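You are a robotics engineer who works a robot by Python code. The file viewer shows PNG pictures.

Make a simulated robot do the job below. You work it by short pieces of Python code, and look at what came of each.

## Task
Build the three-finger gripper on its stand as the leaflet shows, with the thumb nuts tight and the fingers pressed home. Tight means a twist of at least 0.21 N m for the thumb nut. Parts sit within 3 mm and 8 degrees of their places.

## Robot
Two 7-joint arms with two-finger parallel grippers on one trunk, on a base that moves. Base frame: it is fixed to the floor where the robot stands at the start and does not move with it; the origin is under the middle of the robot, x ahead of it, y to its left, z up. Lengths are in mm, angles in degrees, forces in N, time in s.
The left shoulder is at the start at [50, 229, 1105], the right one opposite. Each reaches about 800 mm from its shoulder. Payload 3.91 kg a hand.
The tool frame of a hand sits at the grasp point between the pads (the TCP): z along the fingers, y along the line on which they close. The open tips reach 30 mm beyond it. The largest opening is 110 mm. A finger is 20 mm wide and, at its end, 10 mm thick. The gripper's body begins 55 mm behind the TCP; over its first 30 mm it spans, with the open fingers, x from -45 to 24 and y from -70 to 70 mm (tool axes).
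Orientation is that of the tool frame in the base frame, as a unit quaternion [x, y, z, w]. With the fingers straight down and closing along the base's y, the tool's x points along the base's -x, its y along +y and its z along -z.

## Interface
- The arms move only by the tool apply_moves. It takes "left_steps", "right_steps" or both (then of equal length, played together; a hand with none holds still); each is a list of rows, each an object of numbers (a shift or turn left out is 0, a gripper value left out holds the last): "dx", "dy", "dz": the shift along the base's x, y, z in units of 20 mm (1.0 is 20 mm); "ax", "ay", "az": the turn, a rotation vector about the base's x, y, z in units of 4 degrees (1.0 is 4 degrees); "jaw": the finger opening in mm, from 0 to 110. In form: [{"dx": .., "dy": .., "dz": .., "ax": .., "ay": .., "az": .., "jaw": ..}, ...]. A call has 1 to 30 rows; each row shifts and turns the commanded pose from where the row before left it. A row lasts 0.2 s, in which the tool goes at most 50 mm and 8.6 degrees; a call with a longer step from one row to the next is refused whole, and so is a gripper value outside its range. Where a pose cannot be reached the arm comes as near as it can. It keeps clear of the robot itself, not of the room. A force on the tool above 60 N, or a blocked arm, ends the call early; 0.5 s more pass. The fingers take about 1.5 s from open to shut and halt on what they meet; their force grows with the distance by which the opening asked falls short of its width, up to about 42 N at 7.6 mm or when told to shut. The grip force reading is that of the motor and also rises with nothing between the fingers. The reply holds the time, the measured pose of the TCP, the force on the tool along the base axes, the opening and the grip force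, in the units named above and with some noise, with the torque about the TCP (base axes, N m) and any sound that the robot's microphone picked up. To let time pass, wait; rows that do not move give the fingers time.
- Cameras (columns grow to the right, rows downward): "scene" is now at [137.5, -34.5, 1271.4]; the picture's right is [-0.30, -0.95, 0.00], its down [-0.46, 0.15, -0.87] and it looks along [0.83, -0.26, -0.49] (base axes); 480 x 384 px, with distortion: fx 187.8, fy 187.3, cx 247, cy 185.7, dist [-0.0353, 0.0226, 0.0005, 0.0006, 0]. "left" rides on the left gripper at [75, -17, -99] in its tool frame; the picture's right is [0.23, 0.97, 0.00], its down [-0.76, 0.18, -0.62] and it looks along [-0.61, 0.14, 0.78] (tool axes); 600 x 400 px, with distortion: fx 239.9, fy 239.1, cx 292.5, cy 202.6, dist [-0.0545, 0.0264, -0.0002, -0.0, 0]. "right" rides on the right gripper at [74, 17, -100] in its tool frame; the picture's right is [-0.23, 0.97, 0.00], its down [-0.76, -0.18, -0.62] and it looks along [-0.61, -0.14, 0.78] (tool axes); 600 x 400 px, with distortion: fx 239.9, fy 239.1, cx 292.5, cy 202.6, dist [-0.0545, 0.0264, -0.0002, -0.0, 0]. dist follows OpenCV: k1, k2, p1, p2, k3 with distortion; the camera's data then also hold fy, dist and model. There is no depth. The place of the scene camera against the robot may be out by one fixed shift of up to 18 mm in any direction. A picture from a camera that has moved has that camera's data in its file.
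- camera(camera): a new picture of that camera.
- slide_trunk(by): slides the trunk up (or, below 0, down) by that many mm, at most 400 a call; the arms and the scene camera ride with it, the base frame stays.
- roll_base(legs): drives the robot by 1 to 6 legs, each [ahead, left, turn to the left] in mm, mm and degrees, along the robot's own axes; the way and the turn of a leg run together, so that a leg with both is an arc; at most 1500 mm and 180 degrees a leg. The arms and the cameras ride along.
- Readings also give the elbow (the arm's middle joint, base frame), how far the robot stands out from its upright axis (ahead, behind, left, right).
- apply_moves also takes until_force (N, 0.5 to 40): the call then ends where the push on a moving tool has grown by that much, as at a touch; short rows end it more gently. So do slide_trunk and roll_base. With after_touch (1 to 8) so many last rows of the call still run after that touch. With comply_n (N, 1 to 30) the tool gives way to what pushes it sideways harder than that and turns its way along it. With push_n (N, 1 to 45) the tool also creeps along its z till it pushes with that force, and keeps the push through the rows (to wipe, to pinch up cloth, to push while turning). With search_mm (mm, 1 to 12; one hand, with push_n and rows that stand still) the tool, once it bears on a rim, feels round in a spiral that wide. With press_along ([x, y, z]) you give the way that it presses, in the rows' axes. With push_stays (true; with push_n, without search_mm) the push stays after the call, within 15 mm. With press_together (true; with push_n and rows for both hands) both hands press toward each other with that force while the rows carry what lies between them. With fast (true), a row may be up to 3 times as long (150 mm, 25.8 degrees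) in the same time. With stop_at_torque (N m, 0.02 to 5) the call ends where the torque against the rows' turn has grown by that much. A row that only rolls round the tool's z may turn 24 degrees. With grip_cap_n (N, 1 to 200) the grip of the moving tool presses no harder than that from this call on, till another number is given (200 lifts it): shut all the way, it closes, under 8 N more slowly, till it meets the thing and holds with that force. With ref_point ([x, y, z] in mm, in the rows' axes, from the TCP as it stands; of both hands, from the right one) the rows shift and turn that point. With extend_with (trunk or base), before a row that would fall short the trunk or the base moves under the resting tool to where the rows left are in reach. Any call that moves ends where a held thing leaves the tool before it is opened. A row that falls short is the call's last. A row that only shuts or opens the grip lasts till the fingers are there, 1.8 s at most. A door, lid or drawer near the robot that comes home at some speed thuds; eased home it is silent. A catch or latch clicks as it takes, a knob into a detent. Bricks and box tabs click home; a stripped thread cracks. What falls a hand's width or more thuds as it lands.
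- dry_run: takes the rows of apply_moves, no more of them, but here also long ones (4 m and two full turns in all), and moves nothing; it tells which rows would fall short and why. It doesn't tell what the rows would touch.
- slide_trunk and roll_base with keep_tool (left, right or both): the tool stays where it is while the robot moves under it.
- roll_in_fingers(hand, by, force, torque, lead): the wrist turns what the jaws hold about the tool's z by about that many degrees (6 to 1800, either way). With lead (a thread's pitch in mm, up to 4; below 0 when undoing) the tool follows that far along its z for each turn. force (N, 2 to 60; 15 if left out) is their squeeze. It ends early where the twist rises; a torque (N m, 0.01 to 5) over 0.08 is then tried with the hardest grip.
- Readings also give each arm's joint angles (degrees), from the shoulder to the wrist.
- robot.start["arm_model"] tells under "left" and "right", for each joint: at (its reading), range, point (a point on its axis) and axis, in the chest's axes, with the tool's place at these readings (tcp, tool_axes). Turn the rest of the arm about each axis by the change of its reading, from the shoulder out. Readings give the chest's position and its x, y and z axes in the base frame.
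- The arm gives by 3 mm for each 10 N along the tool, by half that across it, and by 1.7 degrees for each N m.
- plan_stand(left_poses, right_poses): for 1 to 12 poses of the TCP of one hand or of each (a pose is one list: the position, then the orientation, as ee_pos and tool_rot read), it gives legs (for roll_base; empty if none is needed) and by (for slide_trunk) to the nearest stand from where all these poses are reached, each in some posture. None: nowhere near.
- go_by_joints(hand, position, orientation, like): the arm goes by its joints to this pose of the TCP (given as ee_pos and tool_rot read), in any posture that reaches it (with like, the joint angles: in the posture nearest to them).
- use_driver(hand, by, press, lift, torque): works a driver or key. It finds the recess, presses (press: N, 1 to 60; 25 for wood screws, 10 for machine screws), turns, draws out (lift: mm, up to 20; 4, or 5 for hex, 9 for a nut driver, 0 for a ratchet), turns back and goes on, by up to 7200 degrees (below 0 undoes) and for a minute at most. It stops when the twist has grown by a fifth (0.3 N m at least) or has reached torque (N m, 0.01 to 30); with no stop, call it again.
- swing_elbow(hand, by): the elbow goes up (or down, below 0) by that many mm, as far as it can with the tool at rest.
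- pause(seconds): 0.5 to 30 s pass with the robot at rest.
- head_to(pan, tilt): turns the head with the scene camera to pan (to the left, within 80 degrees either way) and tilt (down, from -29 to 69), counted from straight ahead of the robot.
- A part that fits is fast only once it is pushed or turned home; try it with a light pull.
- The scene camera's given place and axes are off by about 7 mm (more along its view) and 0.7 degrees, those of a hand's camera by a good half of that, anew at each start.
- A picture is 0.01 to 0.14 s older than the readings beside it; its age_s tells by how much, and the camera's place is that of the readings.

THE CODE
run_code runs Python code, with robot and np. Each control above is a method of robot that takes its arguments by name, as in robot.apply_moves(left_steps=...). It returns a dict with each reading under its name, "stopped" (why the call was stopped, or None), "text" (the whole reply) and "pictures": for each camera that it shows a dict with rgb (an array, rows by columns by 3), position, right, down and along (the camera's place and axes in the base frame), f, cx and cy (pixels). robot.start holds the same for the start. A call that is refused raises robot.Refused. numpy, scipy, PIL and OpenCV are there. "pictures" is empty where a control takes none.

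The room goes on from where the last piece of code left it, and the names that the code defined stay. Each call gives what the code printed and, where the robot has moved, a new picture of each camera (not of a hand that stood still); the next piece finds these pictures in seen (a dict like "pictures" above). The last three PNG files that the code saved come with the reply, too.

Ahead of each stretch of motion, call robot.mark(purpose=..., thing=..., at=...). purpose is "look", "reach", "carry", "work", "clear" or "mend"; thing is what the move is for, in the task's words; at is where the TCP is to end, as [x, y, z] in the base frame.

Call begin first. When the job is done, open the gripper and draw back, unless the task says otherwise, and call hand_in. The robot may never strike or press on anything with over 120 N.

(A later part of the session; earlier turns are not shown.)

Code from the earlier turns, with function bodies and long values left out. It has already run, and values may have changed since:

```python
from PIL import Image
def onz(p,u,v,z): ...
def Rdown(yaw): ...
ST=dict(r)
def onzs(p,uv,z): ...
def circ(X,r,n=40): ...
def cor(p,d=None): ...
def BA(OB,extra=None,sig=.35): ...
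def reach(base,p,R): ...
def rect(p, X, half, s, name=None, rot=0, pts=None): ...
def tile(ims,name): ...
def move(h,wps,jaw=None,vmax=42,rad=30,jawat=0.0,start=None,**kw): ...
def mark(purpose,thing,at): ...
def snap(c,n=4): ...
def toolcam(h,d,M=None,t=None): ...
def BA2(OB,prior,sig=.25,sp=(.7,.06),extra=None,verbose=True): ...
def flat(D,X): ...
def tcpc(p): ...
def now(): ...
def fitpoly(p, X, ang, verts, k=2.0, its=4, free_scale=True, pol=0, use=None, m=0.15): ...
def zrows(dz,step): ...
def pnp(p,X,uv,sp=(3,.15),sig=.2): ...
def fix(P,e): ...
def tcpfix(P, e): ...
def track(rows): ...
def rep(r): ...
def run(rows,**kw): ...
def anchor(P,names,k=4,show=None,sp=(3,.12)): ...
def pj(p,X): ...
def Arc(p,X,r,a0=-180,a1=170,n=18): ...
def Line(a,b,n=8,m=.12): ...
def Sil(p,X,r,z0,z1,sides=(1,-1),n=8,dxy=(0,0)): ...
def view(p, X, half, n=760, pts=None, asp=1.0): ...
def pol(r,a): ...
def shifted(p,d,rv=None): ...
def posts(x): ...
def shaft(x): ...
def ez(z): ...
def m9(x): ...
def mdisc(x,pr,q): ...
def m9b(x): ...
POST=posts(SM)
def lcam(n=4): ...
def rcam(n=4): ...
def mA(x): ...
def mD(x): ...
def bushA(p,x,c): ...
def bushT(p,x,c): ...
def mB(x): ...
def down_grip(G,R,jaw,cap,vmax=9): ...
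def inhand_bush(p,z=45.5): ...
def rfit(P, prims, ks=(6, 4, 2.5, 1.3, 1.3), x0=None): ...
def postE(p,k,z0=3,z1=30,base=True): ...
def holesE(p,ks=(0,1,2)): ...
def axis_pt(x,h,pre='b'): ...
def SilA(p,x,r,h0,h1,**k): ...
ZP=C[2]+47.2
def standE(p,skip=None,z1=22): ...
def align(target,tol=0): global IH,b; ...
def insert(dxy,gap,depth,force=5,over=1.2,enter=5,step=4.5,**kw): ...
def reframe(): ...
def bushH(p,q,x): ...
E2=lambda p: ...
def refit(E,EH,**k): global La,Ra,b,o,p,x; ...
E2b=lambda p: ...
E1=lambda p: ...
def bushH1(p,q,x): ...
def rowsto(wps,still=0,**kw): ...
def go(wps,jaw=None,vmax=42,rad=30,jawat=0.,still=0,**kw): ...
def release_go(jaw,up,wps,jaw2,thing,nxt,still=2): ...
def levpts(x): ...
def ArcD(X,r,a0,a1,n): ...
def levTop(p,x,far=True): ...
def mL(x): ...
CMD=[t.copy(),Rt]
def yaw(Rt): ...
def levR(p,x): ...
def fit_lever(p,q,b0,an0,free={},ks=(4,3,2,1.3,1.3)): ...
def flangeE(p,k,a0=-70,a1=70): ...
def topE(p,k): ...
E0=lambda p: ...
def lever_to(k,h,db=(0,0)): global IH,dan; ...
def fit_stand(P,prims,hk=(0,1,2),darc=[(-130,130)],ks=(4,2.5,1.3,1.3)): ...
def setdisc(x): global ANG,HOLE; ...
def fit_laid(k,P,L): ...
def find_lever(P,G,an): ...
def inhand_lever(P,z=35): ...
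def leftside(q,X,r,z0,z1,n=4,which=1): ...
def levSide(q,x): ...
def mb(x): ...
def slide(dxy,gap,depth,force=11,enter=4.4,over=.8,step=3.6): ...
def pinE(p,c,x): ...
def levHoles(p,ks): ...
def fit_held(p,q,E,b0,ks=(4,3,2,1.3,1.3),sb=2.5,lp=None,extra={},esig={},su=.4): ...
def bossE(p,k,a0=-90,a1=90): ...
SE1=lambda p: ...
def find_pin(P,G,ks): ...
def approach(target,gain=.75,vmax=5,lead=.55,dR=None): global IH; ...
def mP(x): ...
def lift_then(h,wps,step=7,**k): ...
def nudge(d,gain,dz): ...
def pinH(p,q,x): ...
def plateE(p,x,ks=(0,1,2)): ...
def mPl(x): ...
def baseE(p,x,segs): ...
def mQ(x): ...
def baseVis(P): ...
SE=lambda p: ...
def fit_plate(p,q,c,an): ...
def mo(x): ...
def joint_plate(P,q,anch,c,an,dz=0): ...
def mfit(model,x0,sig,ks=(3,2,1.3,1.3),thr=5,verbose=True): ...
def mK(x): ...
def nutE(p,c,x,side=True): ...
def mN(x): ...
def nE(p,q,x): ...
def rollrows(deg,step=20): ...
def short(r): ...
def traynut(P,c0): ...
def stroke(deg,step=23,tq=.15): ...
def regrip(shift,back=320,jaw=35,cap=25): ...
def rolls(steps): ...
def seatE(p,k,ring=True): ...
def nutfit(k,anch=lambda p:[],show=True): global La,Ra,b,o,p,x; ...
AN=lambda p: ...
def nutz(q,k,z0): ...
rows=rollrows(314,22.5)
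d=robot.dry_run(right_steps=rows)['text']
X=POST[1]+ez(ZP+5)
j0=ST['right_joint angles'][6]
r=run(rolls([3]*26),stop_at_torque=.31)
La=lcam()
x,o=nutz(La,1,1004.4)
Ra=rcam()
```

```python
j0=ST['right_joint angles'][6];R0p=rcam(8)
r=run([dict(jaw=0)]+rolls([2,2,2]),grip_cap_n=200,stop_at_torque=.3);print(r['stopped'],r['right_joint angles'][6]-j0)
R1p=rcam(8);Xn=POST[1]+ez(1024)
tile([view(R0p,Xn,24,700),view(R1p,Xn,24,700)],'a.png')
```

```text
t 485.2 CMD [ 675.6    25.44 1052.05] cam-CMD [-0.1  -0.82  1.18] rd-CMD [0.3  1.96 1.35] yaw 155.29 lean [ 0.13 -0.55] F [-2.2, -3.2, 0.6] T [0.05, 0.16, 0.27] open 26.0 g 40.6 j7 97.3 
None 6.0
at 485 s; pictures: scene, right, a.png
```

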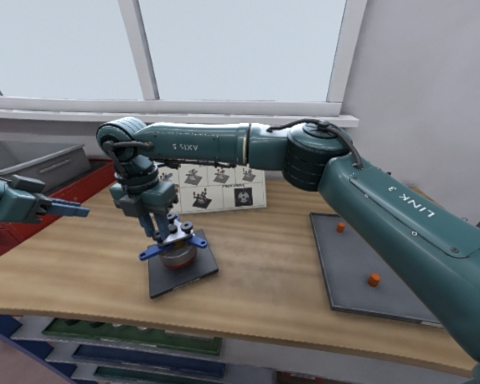

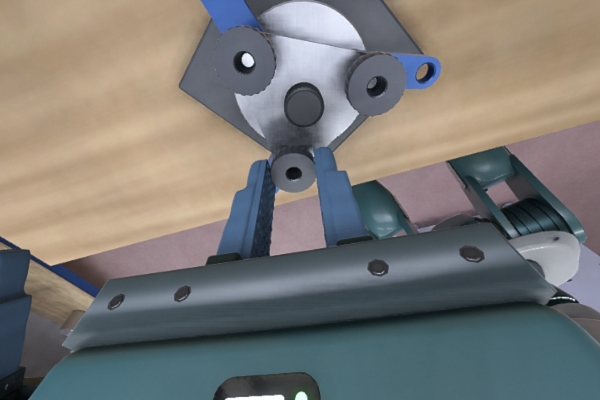

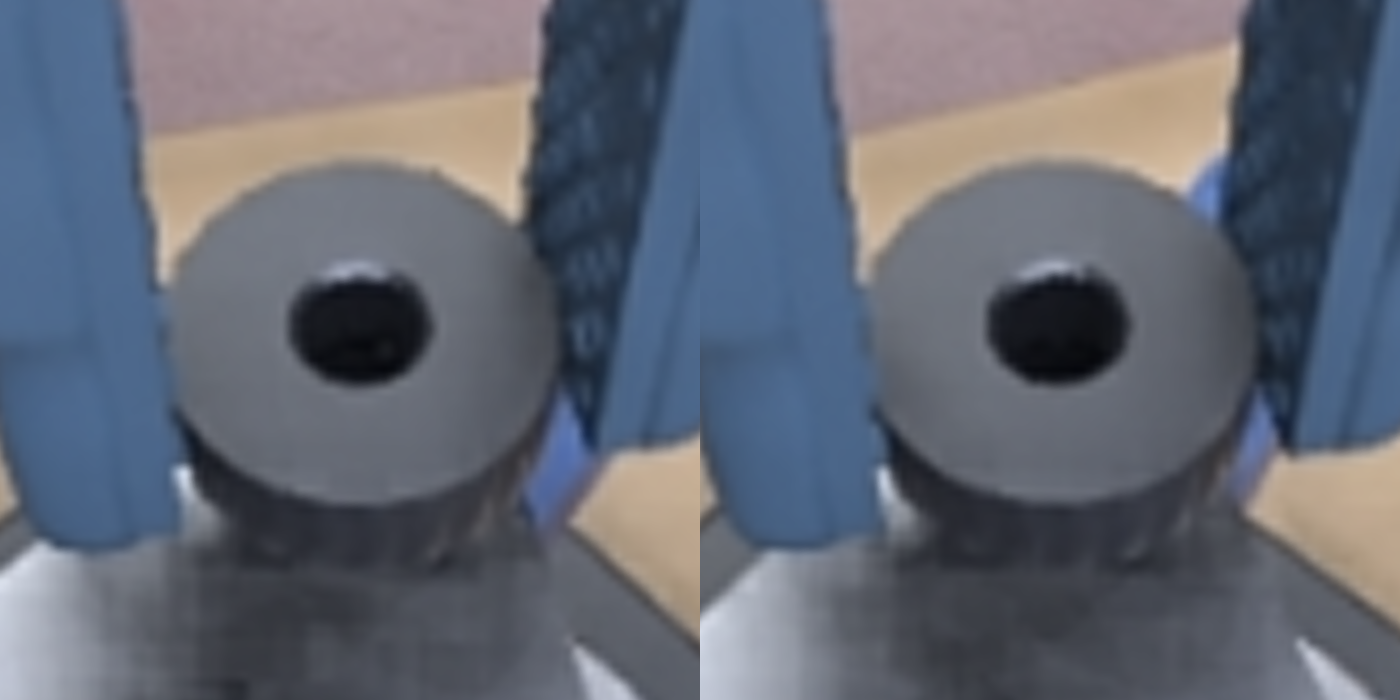

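```python
for i in range(3):
    r=run(rolls([3,3,2]),stop_at_torque=.3);print(r['stopped'],round(r['right_joint angles'][6]-j0,1),r['right_torque'][2])
    if r['stopped'] or r['right_torque'][2]>=.33: break
La=lcam(8);x,o=nutz(La,1,1004.4);R2p=rcam(8)
tile([view(La,X,38,700,pts=o[0][1]),view(R2p,Xn,24,700)],'a.png')
```

```text
t 486.0 CMD [ 675.6    25.44 1052.05] cam-CMD [-2.33  0.82  0.56] rd-CMD [0.3  1.86 1.35] yaw 147.31 lean [ 0.09 -0.64] F [-2.9, -3.3, 0.3] T [0.01, 0.02, 0.28] open 26.0 g 40.8 j7 105.1 
None 13.8 0.28
t 486.8 CMD [ 675.6    25.44 1052.05] cam-CMD [-0.12  0.25  0.28] rd-CMD [0.4  1.76 1.25] yaw 139.65 lean [-0.08 -0.5 ] F [-3.2, -4.3, 0.2] T [0.04, -0.03, 0.32] open 26.0 g 41.1 j7 112.7 
None 21.4 0.32
t 487.7 CMD [ 675.6    25.44 1052.05] cam-CMD [-1.32 -1.06  0.25] rd-CMD [0.3  1.66 1.35] yaw 131.34 lean [-0.   -0.52] F [-1.1, -3.3, 0.5] T [-0.15, 0.03, 0.34] open 26.0 g 41.2 j7 121.0 
None 29.7 0.34
fit n 23/23 med 0.10 p80 0.16 z=1004.29(0.11) d=0.21(0.05)
at 488 s; pictures: scene, right, a.png
```

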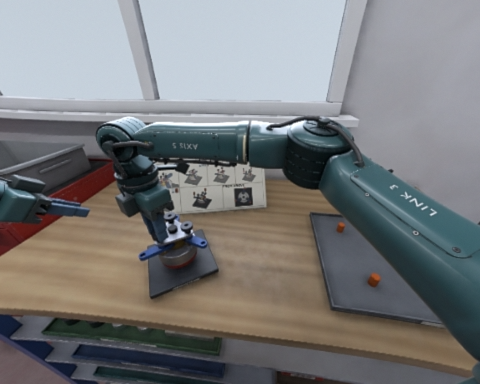

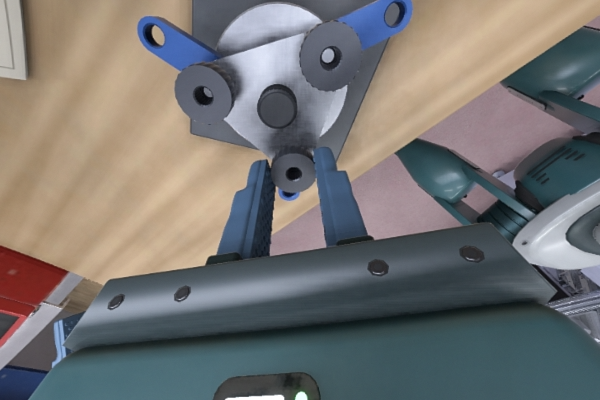

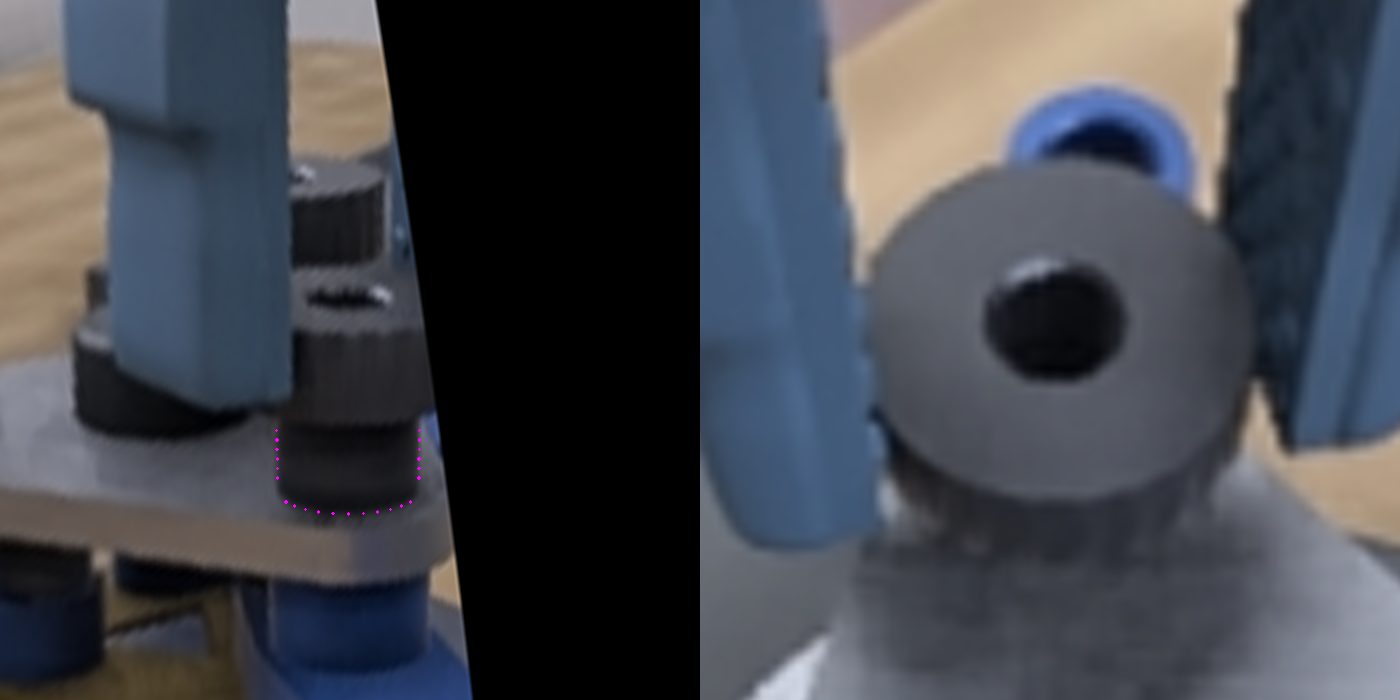

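```python
CMD[1]=now()[1];reframe();Rb3=rcam();y0=yaw(CMD[1])-360
H=np.array([607.1,-747.1,1024.])
wps=[(CMD[0]+ez(38),Rdown(y0+5)),(np.array([640,-400,1085.]),Rdown((y0-108)/2+3)),(H+[0,10,25],Rdown(-112)),(H,Rdown(-108))]
rows=rowsto(wps,jaw=26,rad=40,still=2,jawat=.3);d=robot.dry_run(right_steps=rows)['text'];print(len(rows),d)
if 'every row' in d:
    mark('clear','thumb nut',CMD[0]+ez(30));run([dict(jaw=36)])
    mark('reach','finger',H-ez(37));run(rows)
    Ra=rcam(8);print(ST['right_joint angles'])
    tile([view(Ra,H-ez(70),60,800),Image.fromarray(Ra['rgb'])],'a.png')
```

```text
24 every row is in reach
t 488.6 CMD [ 675.59   24.89 1051.95] cam-CMD [-1.06 -0.14  1.47] rd-CMD [0.31 2.31 1.55] yaw 131.23 lean [ 0.01 -0.41] F [-0.1, -0.37, -0.71] T [0.02, 0.02, 0.0] open 35.9 g 0.0 j7 121.2 
t 493.5 CMD [ 607.1 -747.1 1024. ] cam-CMD [-0.15 -0.27  0.65] rd-CMD [ 1.2 -0.4  1.1] yaw -108.77 lean [-0.42  0.13] F [0.02, -0.22, -0.24] T [-0.01, -0.01, -0.02] open 26.2 g 0.1 j7 -95.3 
[92.9, 81.2, -83.8, 54.9, -95.1, 98.2, -95.3]
at 494 s; pictures: scene, right, a.png
```

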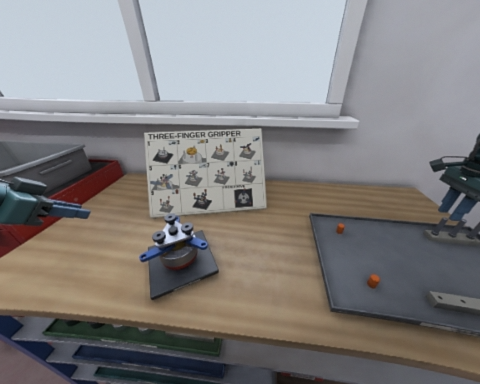

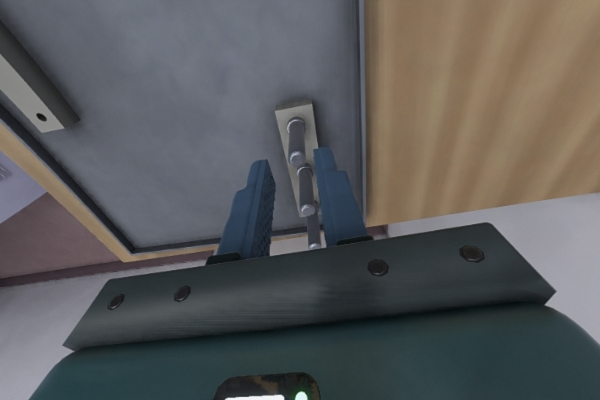

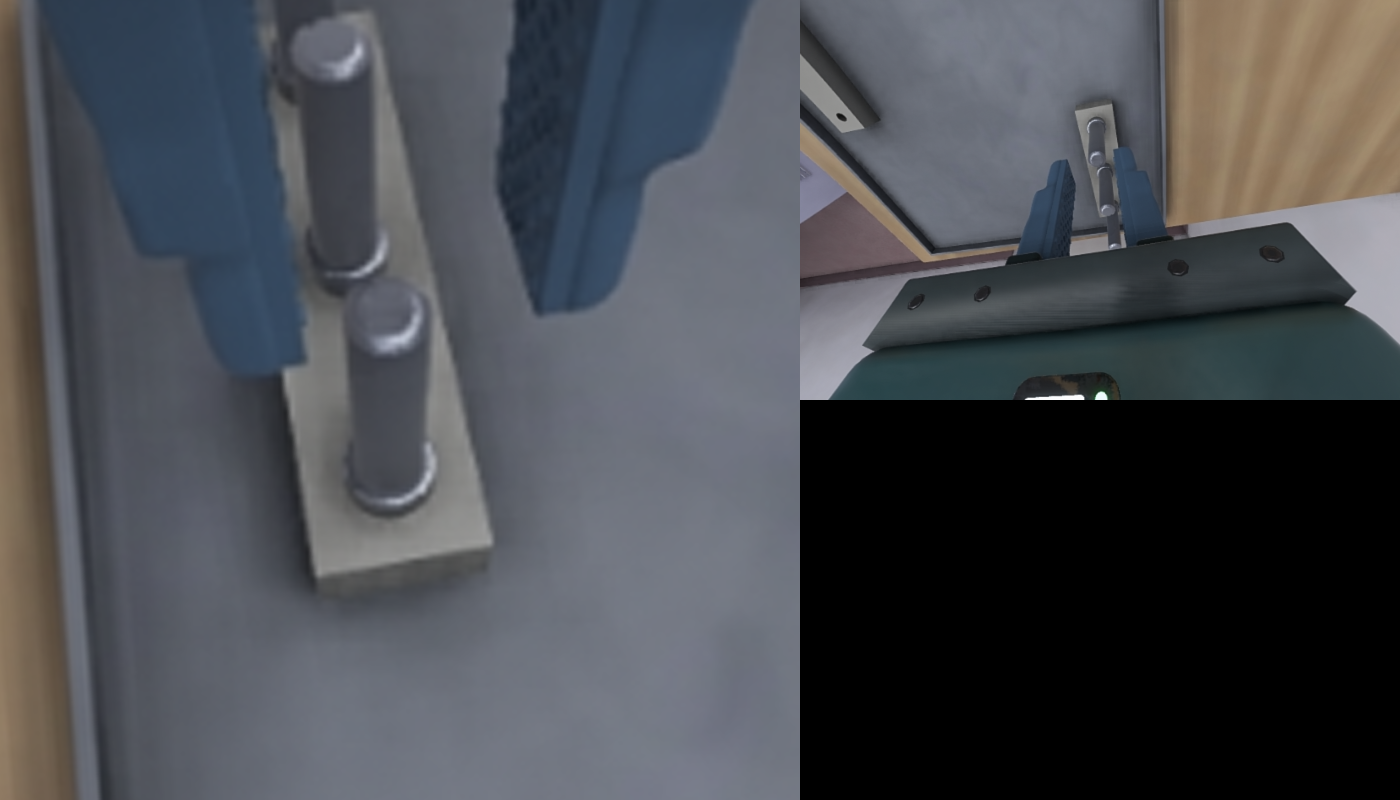

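```python
def rodtray(P,c0,ks=(7,5,3,1.3,1.3),free={}):
    def m(x):
        c=np.array([x['bx'],x['by'],0.]);return [(P,[Sil(P,c,x['rr'],x['zc']+10,x['zt']-6,n=8),Arc(P,c+ez(x['zt']-.6),x['rr']-.3,110,250,9),Arc(P,c+ez(x['zc']),x['rk'],-75,75,11)])]
    x,o=mfit(m,dict(bx=c0[0],by=c0[1],rr=5.8,rk=7.6,zc=922,zt=978.5),dict(dict(bx=4,by=4,rr=.6,rk=.8,zc=3,zt=.7),**free),ks=ks);return x,o
f1=onz(Ra,[297,158],978.5);f2=onz(Ra,[308,210],978.5);f3=onz(Ra,[316,247],978.5);print(f1,f2,f3)
x1,o1=rodtray(Ra,f1,ks=(3,2,1.3,1.3));x2,o2=rodtray(Ra,f2,ks=(3,2,1.3,1.3))
tile([view(Ra,np.r_[f1[:2],950],30,700,pts=np.r_[o1[0][1],o2[0][1]]),view(Ra,np.r_[f2[:2],955],35,700,pts=np.r_[o1[0][1],o2[0][1]])],'a.png')
```

```text
Traceback (most recent call last):
  File "code147", line 6, in <module>
    f1=onz(Ra,[297,158],978.5);f2=onz(Ra,[308,210],978.5);f3=onz(Ra,[316,247],978.5);print(f1,f2,f3)
TypeError: onz() missing 1 required positional argument: 'z'
at 494 s; pictures: none, as the robot has not moved
```

```python
f1=onz(Ra,297,158,978.5);f2=onz(Ra,308,210,978.5);f3=onz(Ra,316,247,978.5);print(f1,f2,f3)
x1,o1=rodtray(Ra,f1,ks=(3,2,1.3,1.3));x2,o2=rodtray(Ra,f2,ks=(3,2,1.3,1.3))
tile([view(Ra,np.r_[f1[:2],950],30,700,pts=np.r_[o1[0][1],o2[0][1]]),view(Ra,np.r_[f2[:2],955],35,700,pts=np.r_[o1[0][1],o2[0][1]])],'a.png')
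```

```text
[ 608.47 -748.71  978.5 ] [ 592.61 -791.62  978.5 ] [ 577.54 -832.94  978.5 ]
fit n 34/36 med 0.11 p80 0.37 bx=607.33(0.24) by=-750.11(0.38) rr=6.00(0.09) rk=7.73(0.29) zc=920.95(1.49) zt=978.63(0.67)
fit n 33/36 med 0.12 p80 0.28 bx=591.68(0.29) by=-791.84(0.55) rr=5.97(0.10) rk=7.56(0.34) zc=922.73(1.29) zt=978.47(0.66)
at 494 s; pictures: a.png
```

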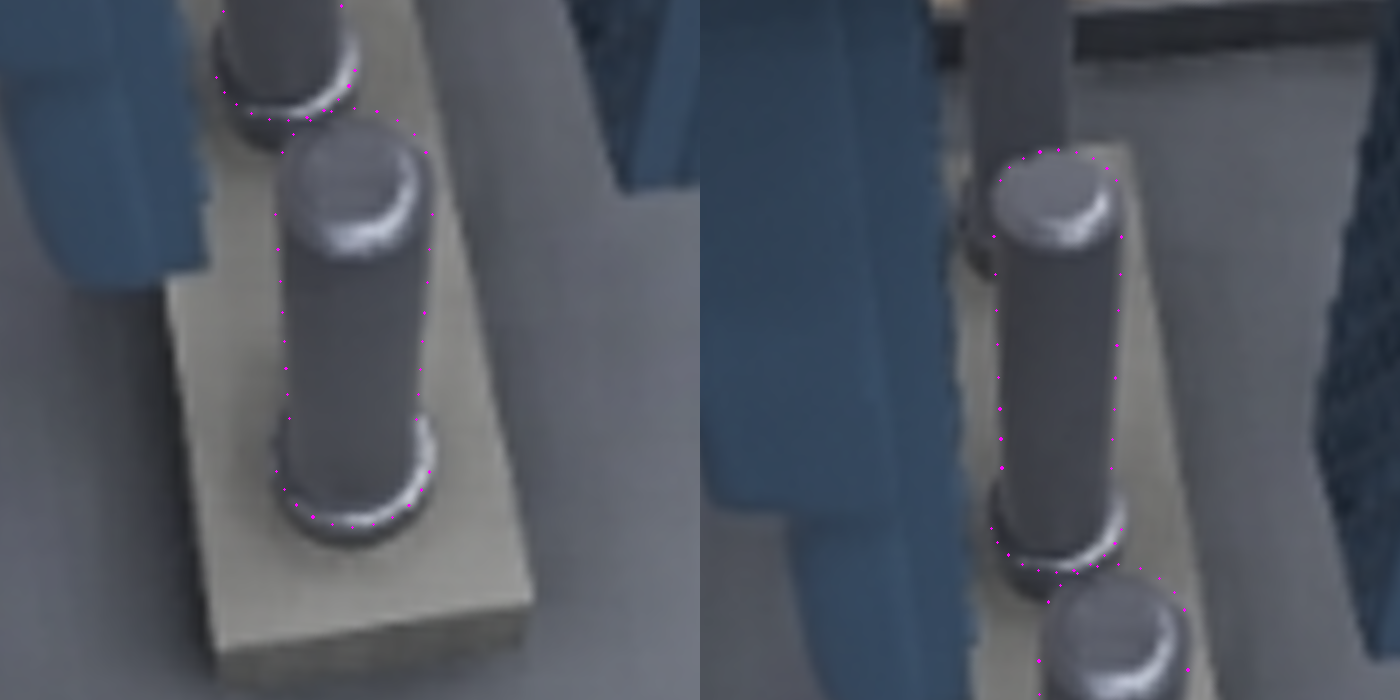

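```python
G=np.array([607.6,-748.9,986.5]);mark('reach','finger',G)
ok=down_grip(G,Rdown(-108),22,200)
Ra=rcam(8);x1,o1=rodtray(Ra,G,ks=(4,3,2,1.3,1.3));print(Ra['Rt'].inv().apply(np.array([x1['bx'],x1['by'],x1['zt']])-CMD[0]))
tile([view(Ra,np.r_[G[:2],950],35,700,pts=o1[0][1]),Image.fromarray(Ra['rgb'])],'a.png')
```

```text
t 495.7 CMD [ 607.6 -748.9  986.5] cam-CMD [ 2.21 -0.51  0.4 ] rd-CMD [0.2 1.5 1.5] yaw -108.75 lean [-0.46  0.11] F [0.7, -1.3, 0.6] T [-0.01, -0.02, 0.04] open 22.3 g 0.0 j7 -95.5 
t 496.3 CMD [ 607.6 -748.9  986.5] cam-CMD [ 2.39 -0.56  0.5 ] rd-CMD [0.4 1.4 1.5] yaw -108.75 lean [-0.41  0.08] F [0.38, -0.3, 0.14] T [-0.02, -0.02, -0.03] open 10.6 g 42.1 j7 -95.4 
fit n 36/36 med 0.24 p80 0.49 bx=605.47(0.28) by=-749.68(0.44) rr=5.41(0.09) rk=7.25(0.30) zc=920.50(1.38) zt=978.62(0.66)
[-1.41 -1.73  7.89]
at 496 s; pictures: scene, right, a.png
```

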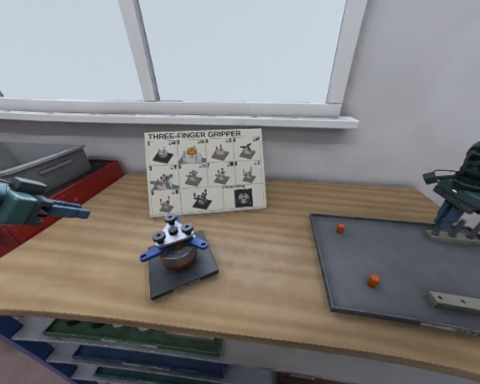

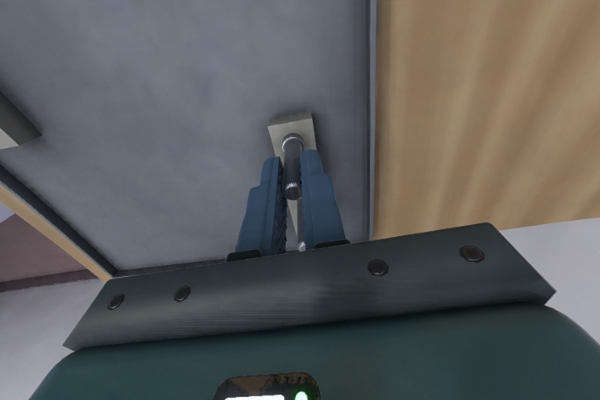

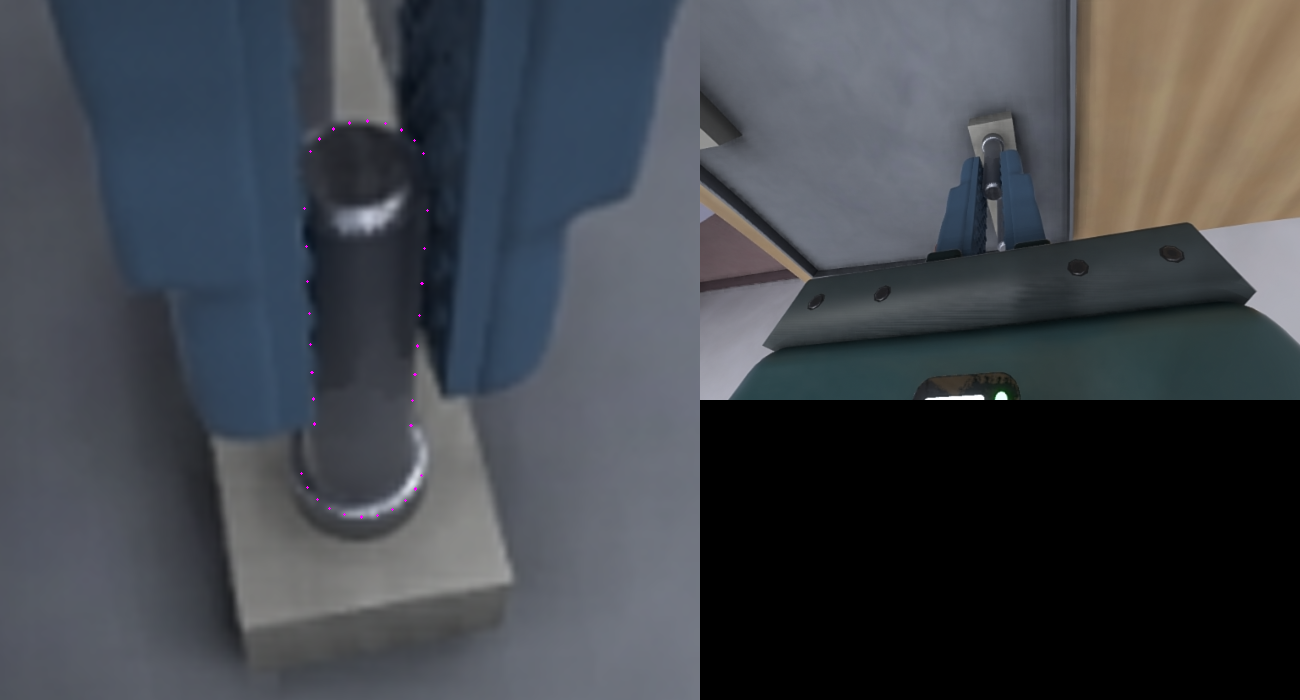

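```python
HB=np.array([777.9,2.9,986.5]);IH=np.array([-1.,-1.,78.]);Rw=Rdown(-15);T=HB+ez(15)-Rw.apply(IH)
mark('carry','finger',T-ez(23))
lift_then(24,[(CMD[0]+[3,25,80],Rdown(-103)),(np.array([770,-130,1125.]),Rdown(-28)),(T+ez(26),Rdown(-16)),(T,Rw)],step=6,rad=40,still=2)
Ra=rcam(8);La=lcam(8);X=HB+ez(25)
tile([view(La,X,45,760),view(Ra,X,60,760)],'a.png')
```

```text
t 502.1 CMD [ 777.19    4.12 1079.5 ] cam-CMD [ 1.67  3.16 -0.93] rd-CMD [ 0.91  3.88 -0.1 ] yaw -15.67 lean [ 0.06 -0.15] F [0.0, 0.16, -0.47] T [0.01, -0.01, 0.02] open 10.6 g 42.0 j7 -122.7
at 502 s; pictures: scene, right, a.png
```

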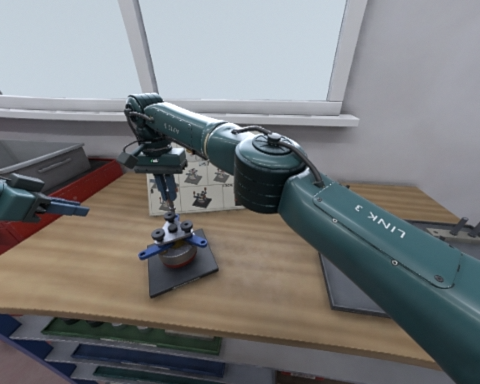

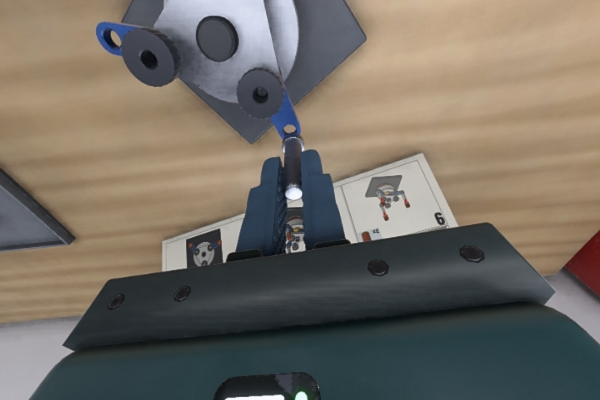

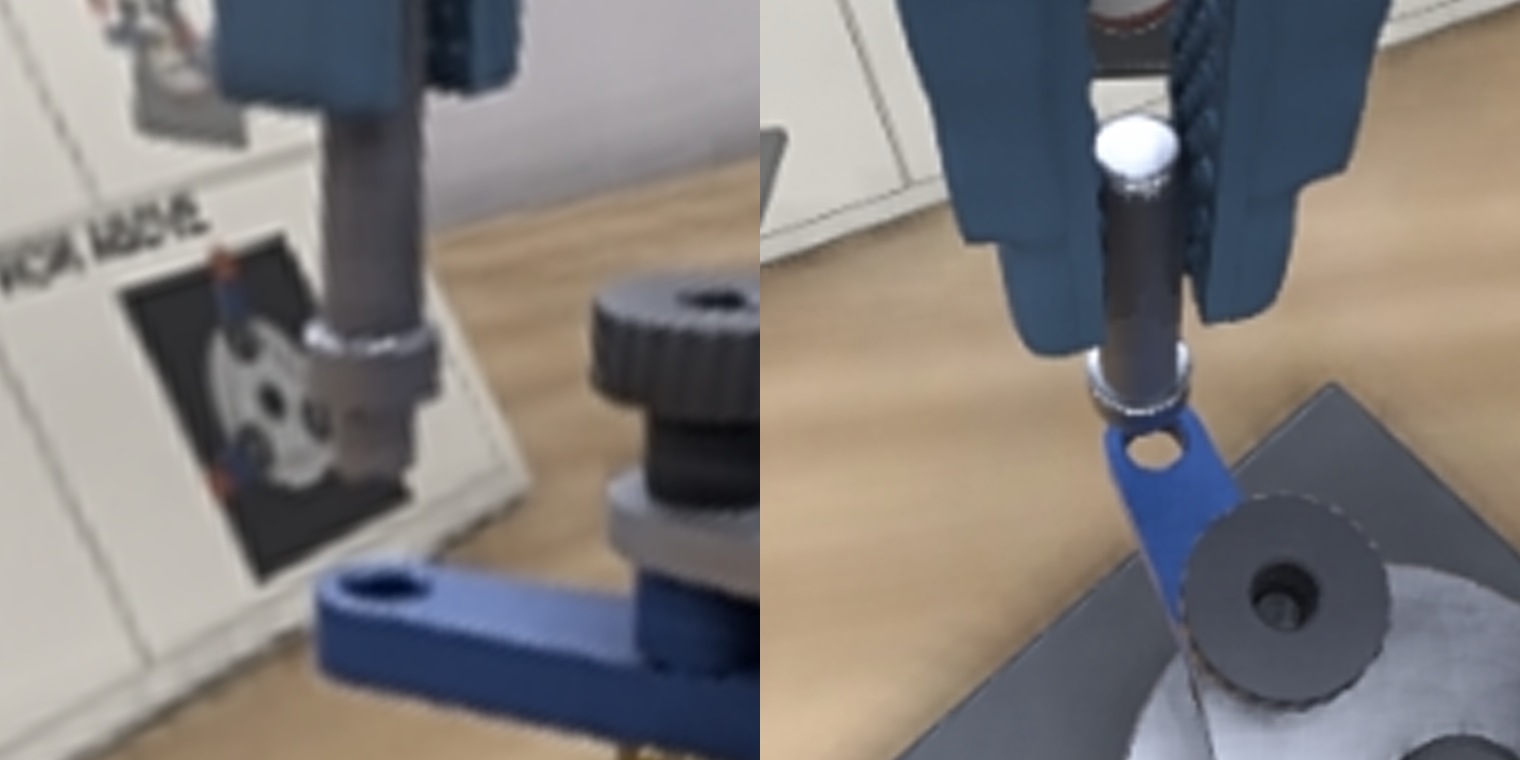

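```python
FX=dict(rr=6.,rk=7.9,rs=4.95,hs=10.,hc=16.,L=71.,rt=5.4)
def fE(p,q,x):
    R=[Arc(p,axis_pt(x,x['L']),x['rt'],115,245,10),SilA(p,x,x['rr'],x['hc']+9,x['hc']+17,n=3),Arc(p,axis_pt(x,x['hc']-.5),x['rk'],60,110,4),Arc(p,axis_pt(x,x['hc']-.5),x['rk'],-110,-60,4),Arc(p,axis_pt(x,x['hs']+.3),x['rk'],-60,60,9)]
    L=[SilA(q,x,x['rr'],x['hc']+5,x['hc']+26,n=10),SilA(q,x,x['rk'],x['hs']+1.5,x['hc']-1.5,n=2),Arc(q,axis_pt(x,x['hc']),x['rk']-.5,-50,50,6)]
    if x.get('tip',1): L+=[SilA(q,x,x['rs'],2,x['hs']-3,n=3),Arc(q,axis_pt(x,0),x['rs']-1,-50,50,5)]
    return R,L
def holefit(ps,h0,arcs,ks=(3,2,1.3,1.3),sz=.5):
    def m(x):
        h=np.array([x['bx'],x['by'],x['bz']]);return [(P,[Arc(P,h,x['rh'],*a) for a in A]) for P,A in zip(ps,arcs)]
    x,o=mfit(m,dict(bx=h0[0],by=h0[1],bz=h0[2],rh=5.4),dict(bx=2,by=2,bz=sz,rh=.3),ks=ks);return np.array([x['bx'],x['by'],x['bz']]),o
vis=baseVis(Ra);AN=lambda p:seatE(p,0,False)+seatE(p,2,False)
p=rfit(Ra,lambda p:[vis]+AN(p))
b,x,o=fit_held(p,La,fE,p['t']+p['Rt'].apply(IH+[0,0,1]),extra=FX,esig=dict(rr=.15,rk=.3,rs=.3,hs=1,hc=1,L=2,rt=.4),su=.8)
h,oh=holefit([p,La],HB,[[(-100,100,14)],[(-180,160,18)]])
print(b-h)
tile([view(La,X,40,760,pts=np.r_[o[1][1],oh[1][1]]),view(p,X,55,760,pts=np.r_[o[0][1],p['pts'],oh[0][1]])],'a.png')
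```

```text
fit n 55/56 med 0.11 p80 0.24 rx=0.00(0.26) ry=2.78(0.27) rz=-0.58(0.25)
fit n 68/74 med 0.20 p80 0.42 bx=777.92(0.25) by=5.23(0.29) bz=1002.45(0.68) ux=-0.34(0.46) uy=0.61(0.35) rr=5.91(0.08) rk=7.51(0.16) rs=5.04(0.20) hs=11.85(0.78) hc=16.42(0.66) L=69.15(0.97) rt=5.10(0.30)
in tool [-0.69 -0.95 76.66] tcp-CMD [ 0.11  2.47 -0.39]
fit n 29/32 med 0.19 p80 0.35 bx=776.83(0.23) by=3.15(0.24) bz=985.90(0.20) rh=5.42(0.17)
[ 1.09  2.08 16.55]
at 502 s; pictures: a.png
```

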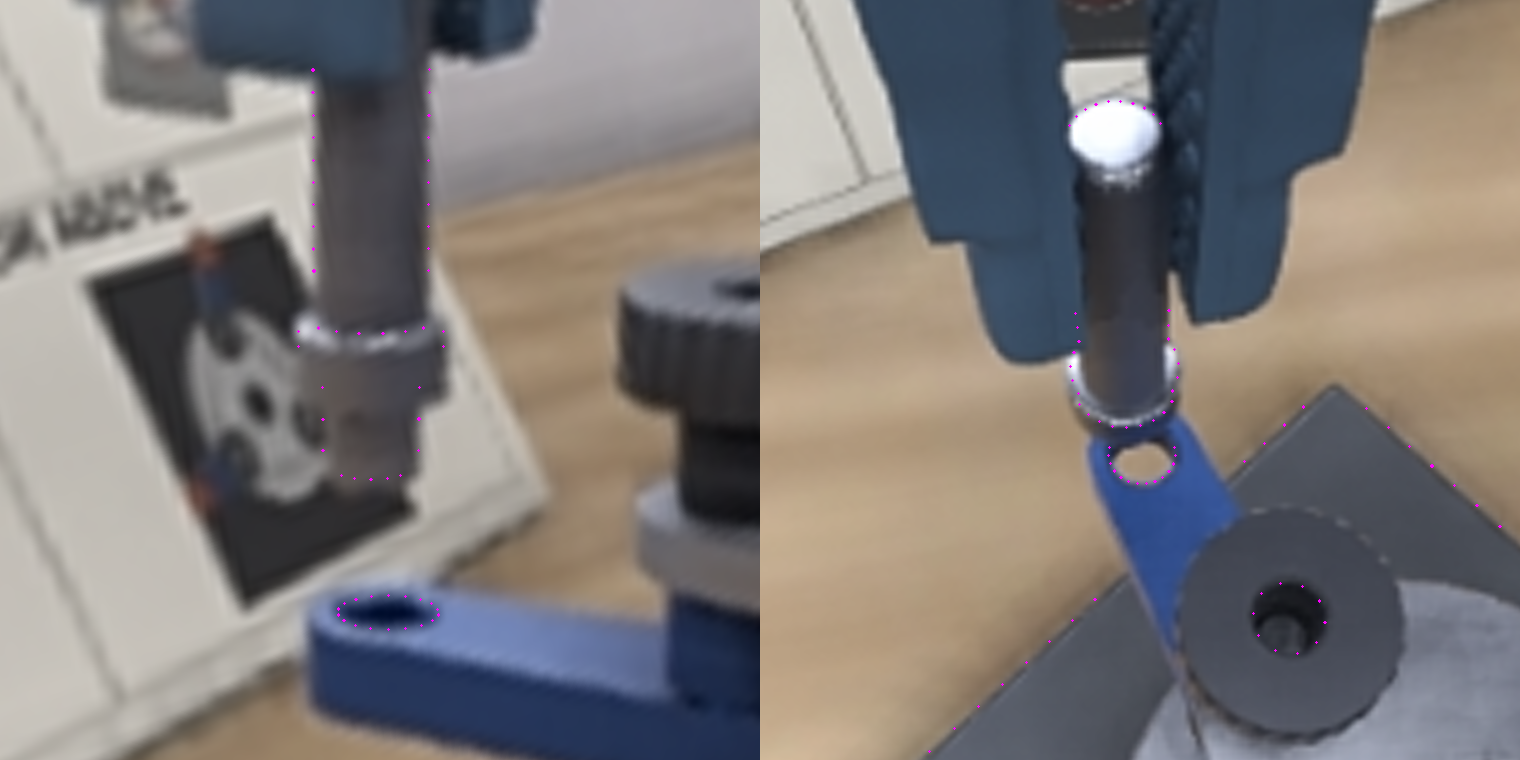

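```python
FX=dict(rr=5.95,rk=7.8,rs=5.,hs=9.5,hc=17.,L=71.,rt=5.15)
def fE(p,q,x):
    R=[Arc(p,axis_pt(x,x['L']),x['rt'],115,245,10),SilA(p,x,x['rr'],x['hc']+9,x['hc']+17,n=3),Arc(p,axis_pt(x,x['hc']-.8),x['rk'],75,115,4),Arc(p,axis_pt(x,x['hc']-.8),x['rk'],-115,-75,4),Arc(p,axis_pt(x,x['hs']+.3),x['rk']-.1,-65,65,9)]
    L=[SilA(q,x,x['rr'],x['hc']+5,x['hc']+26,n=10),SilA(q,x,x['rk'],x['hs']+1.5,x['hc']-1.5,n=3),Arc(q,axis_pt(x,x['hs']+.2),x['rk']-.1,45,75,3),Arc(q,axis_pt(x,x['hs']+.2),x['rk']-.1,-75,-45,3)]
    if x.get('tip',1): L+=[SilA(q,x,x['rs'],2.5,x['hs']-3,n=3),Arc(q,axis_pt(x,0),x['rs']-1.2,-60,60,7)]
    return R,L
b,x,o=fit_held(p,La,fE,np.array([777.9,5.2,1000.5]),ks=(1.3,1.3,1.3),extra=FX,esig=dict(rr=.1,rk=.2,rs=.2,hs=.7,hc=.7,L=1.5,rt=.2),su=.8)
print(b-h)
tile([view(La,X,40,760,pts=np.r_[o[1][1],oh[1][1]]),view(p,X+ez(15),38,760,pts=np.r_[o[0][1],p['pts'],oh[0][1]])],'a.png')
```

```text
fit n 71/78 med 0.17 p80 0.33 bx=777.37(0.19) by=5.94(0.22) bz=1001.04(0.29) ux=0.14(0.39) uy=0.08(0.31) rr=5.91(0.07) rk=7.83(0.10) rs=4.95(0.14) hs=9.39(0.37) hc=16.83(0.61) L=70.54(0.67) rt=5.09(0.18)
in tool [ 0.03 -0.42 78.07] tcp-CMD [ 0.11  2.47 -0.39]
[ 0.54  2.79 15.15]
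at 502 s; pictures: a.png
```

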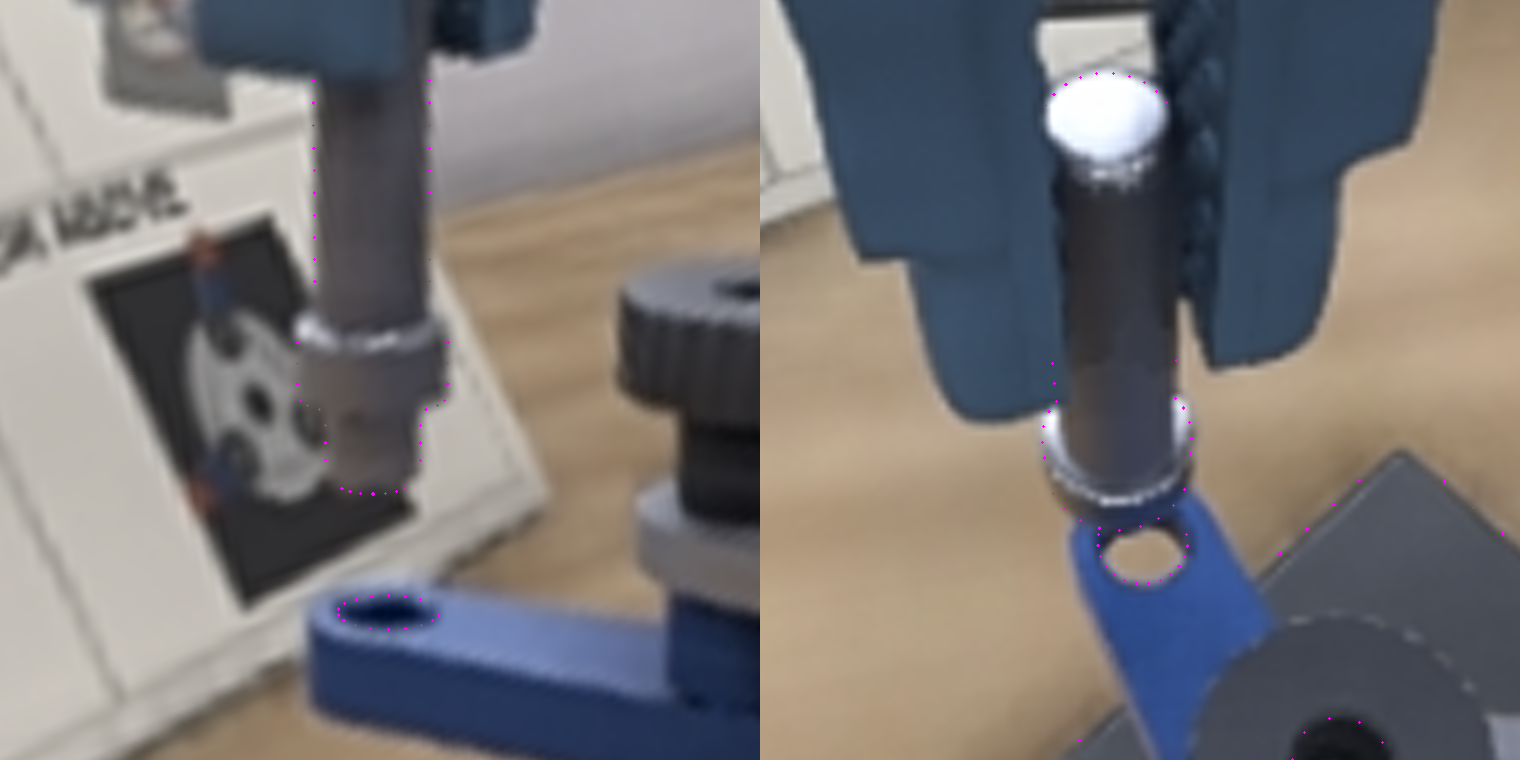

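```python
FX=dict(rr=5.92,rk=7.85,rs=4.95,hs=9.4,hc=16.8,L=70.6,rt=5.1)
def fE(p,q,x):
    R=[Arc(p,axis_pt(x,x['L']),x['rt'],115,245,10),Arc(p,axis_pt(x,x['hc']-.8),x['rk'],70,110,4),Arc(p,axis_pt(x,x['hc']-.8),x['rk'],-110,-70,4),Arc(p,axis_pt(x,x['hs']+.3),x['rk']-.1,-65,65,9)]
    L=[SilA(q,x,x['rr'],x['hc']+5,x['hc']+26,n=10),SilA(q,x,x['rk'],x['hs']+1.5,x['hc']-1.5,n=3),Arc(q,axis_pt(x,x['hs']+.2),x['rk']-.1,45,75,3),Arc(q,axis_pt(x,x['hs']+.2),x['rk']-.1,-75,-45,3)]
    if x.get('tip',1): L+=[SilA(q,x,x['rs'],2.5,x['hs']-3,n=3),Arc(q,axis_pt(x,0),x['rs']-1.2,-60,60,7)]
    return R,L
def finfit(h,anch,tip=1,b0=None,ks=(2,1.3,1.3,1.3)):
    global Ra,La,p,b,x,o
    Ra=rcam(8);La=lcam(8);vis=baseVis(Ra)
    p=rfit(Ra,lambda p:[vis]+anch(p))
    b,x,o=fit_held(p,La,fE,p['t']+p['Rt'].apply(IH) if b0 is None else b0,ks=ks,sb=1.,extra=dict(FX,tip=tip),esig=dict(L=.5),su=.5)
    print('tip - hole',b-h)
    tile([view(La,h+ez(14),32,760,pts=np.r_[o[1][1],Arc(La,h,5.4)[0]]),view(p,h+ez(35),42,760,pts=np.r_[o[0][1],p['pts']])],'a.png')
HB=h.copy()
approach(HB+ez(3),vmax=4.5)
finfit(HB,AN)
```

```text
t 503.4 CMD [ 776.76    3.8  1066.96] cam-CMD [-0.24  0.27  2.72] rd-CMD [-0.46  0.9   3.94] yaw -15.68 lean [-0.02 -0.15] F [0.3, 0.0, -1.4] T [0.01, 0.01, -0.02] open 10.6 g 41.8 j7 -120.2 
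fit n 54/55 med 0.10 p80 0.35 rx=0.19(0.27) ry=0.14(0.27) rz=1.68(0.25)
fit n 66/72 med 0.12 p80 0.30 bx=776.72(0.14) by=3.50(0.20) bz=991.29(0.19) ux=0.04(0.25) uy=-0.21(0.24) L=70.74(0.37)
in tool [ 0.46  0.05 77.52] tcp-CMD [ 0.27 -0.19  1.85]
tip - hole [-0.12  0.35  5.39]
at 503 s; pictures: scene, right, a.png
```

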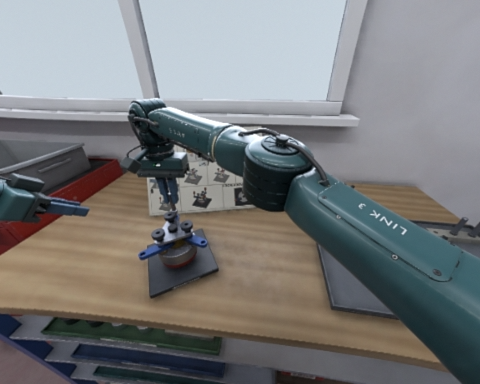

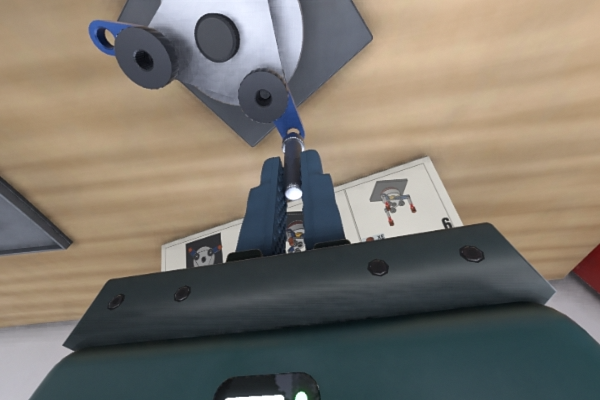

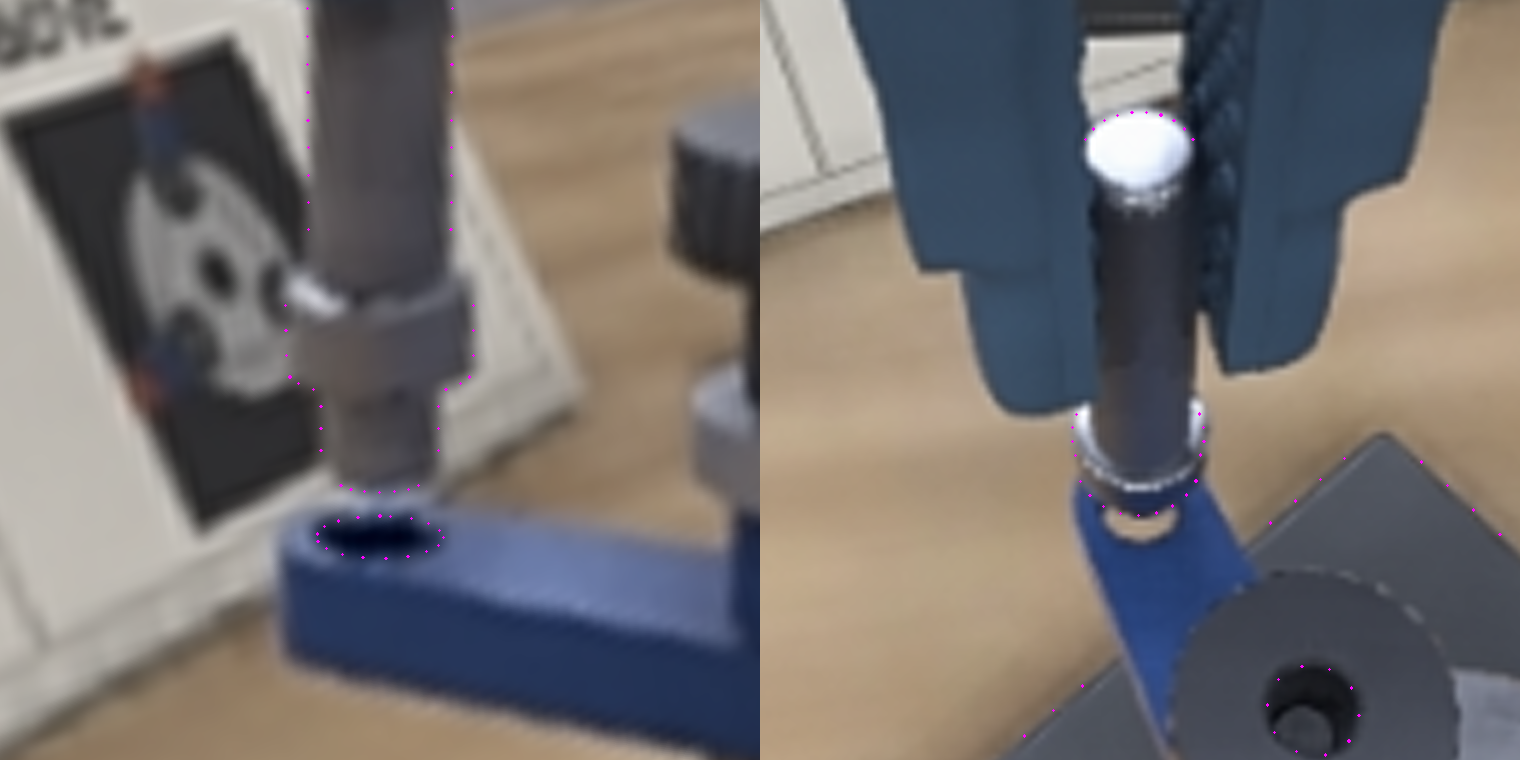

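```python
rows=[dict(dx=.1/20,dy=-.3/20,dz=-3/20)]+zrows(-11,1.2)
r=run(rows,until_force=7,comply_n=2);print(r['stopped'])
CMD[0][2]=now()[0][2]-.3
finfit(HB,AN,tip=0,ks=(3,2,1.3,1.3))
```

```text
t 506.1 CMD [ 776.86    3.5  1052.96] cam-CMD [-0.19  0.64  0.39] rd-CMD [0.74 1.3  3.14] yaw -15.73 lean [-0.03 -0.14] F [-0.7, -0.1, -0.5] T [0.0, 0.02, 0.01] open 10.6 g 41.8 j7 -119.0 ['heard: snap']
None
fit n 51/53 med 0.12 p80 0.26 rx=0.03(0.24) ry=0.23(0.25) rz=1.42(0.23)
fit n 51/59 med 0.21 p80 0.51 bx=776.91(0.20) by=3.36(0.34) bz=976.96(0.31) ux=0.14(0.29) uy=-0.17(0.28) L=70.67(0.39)
in tool [ 0.35  0.03 77.73] tcp-CMD [ 0.21 -0.04  1.64]
tip - hole [ 0.08  0.21 -8.93]
at 506 s; pictures: scene, right, a.png
```

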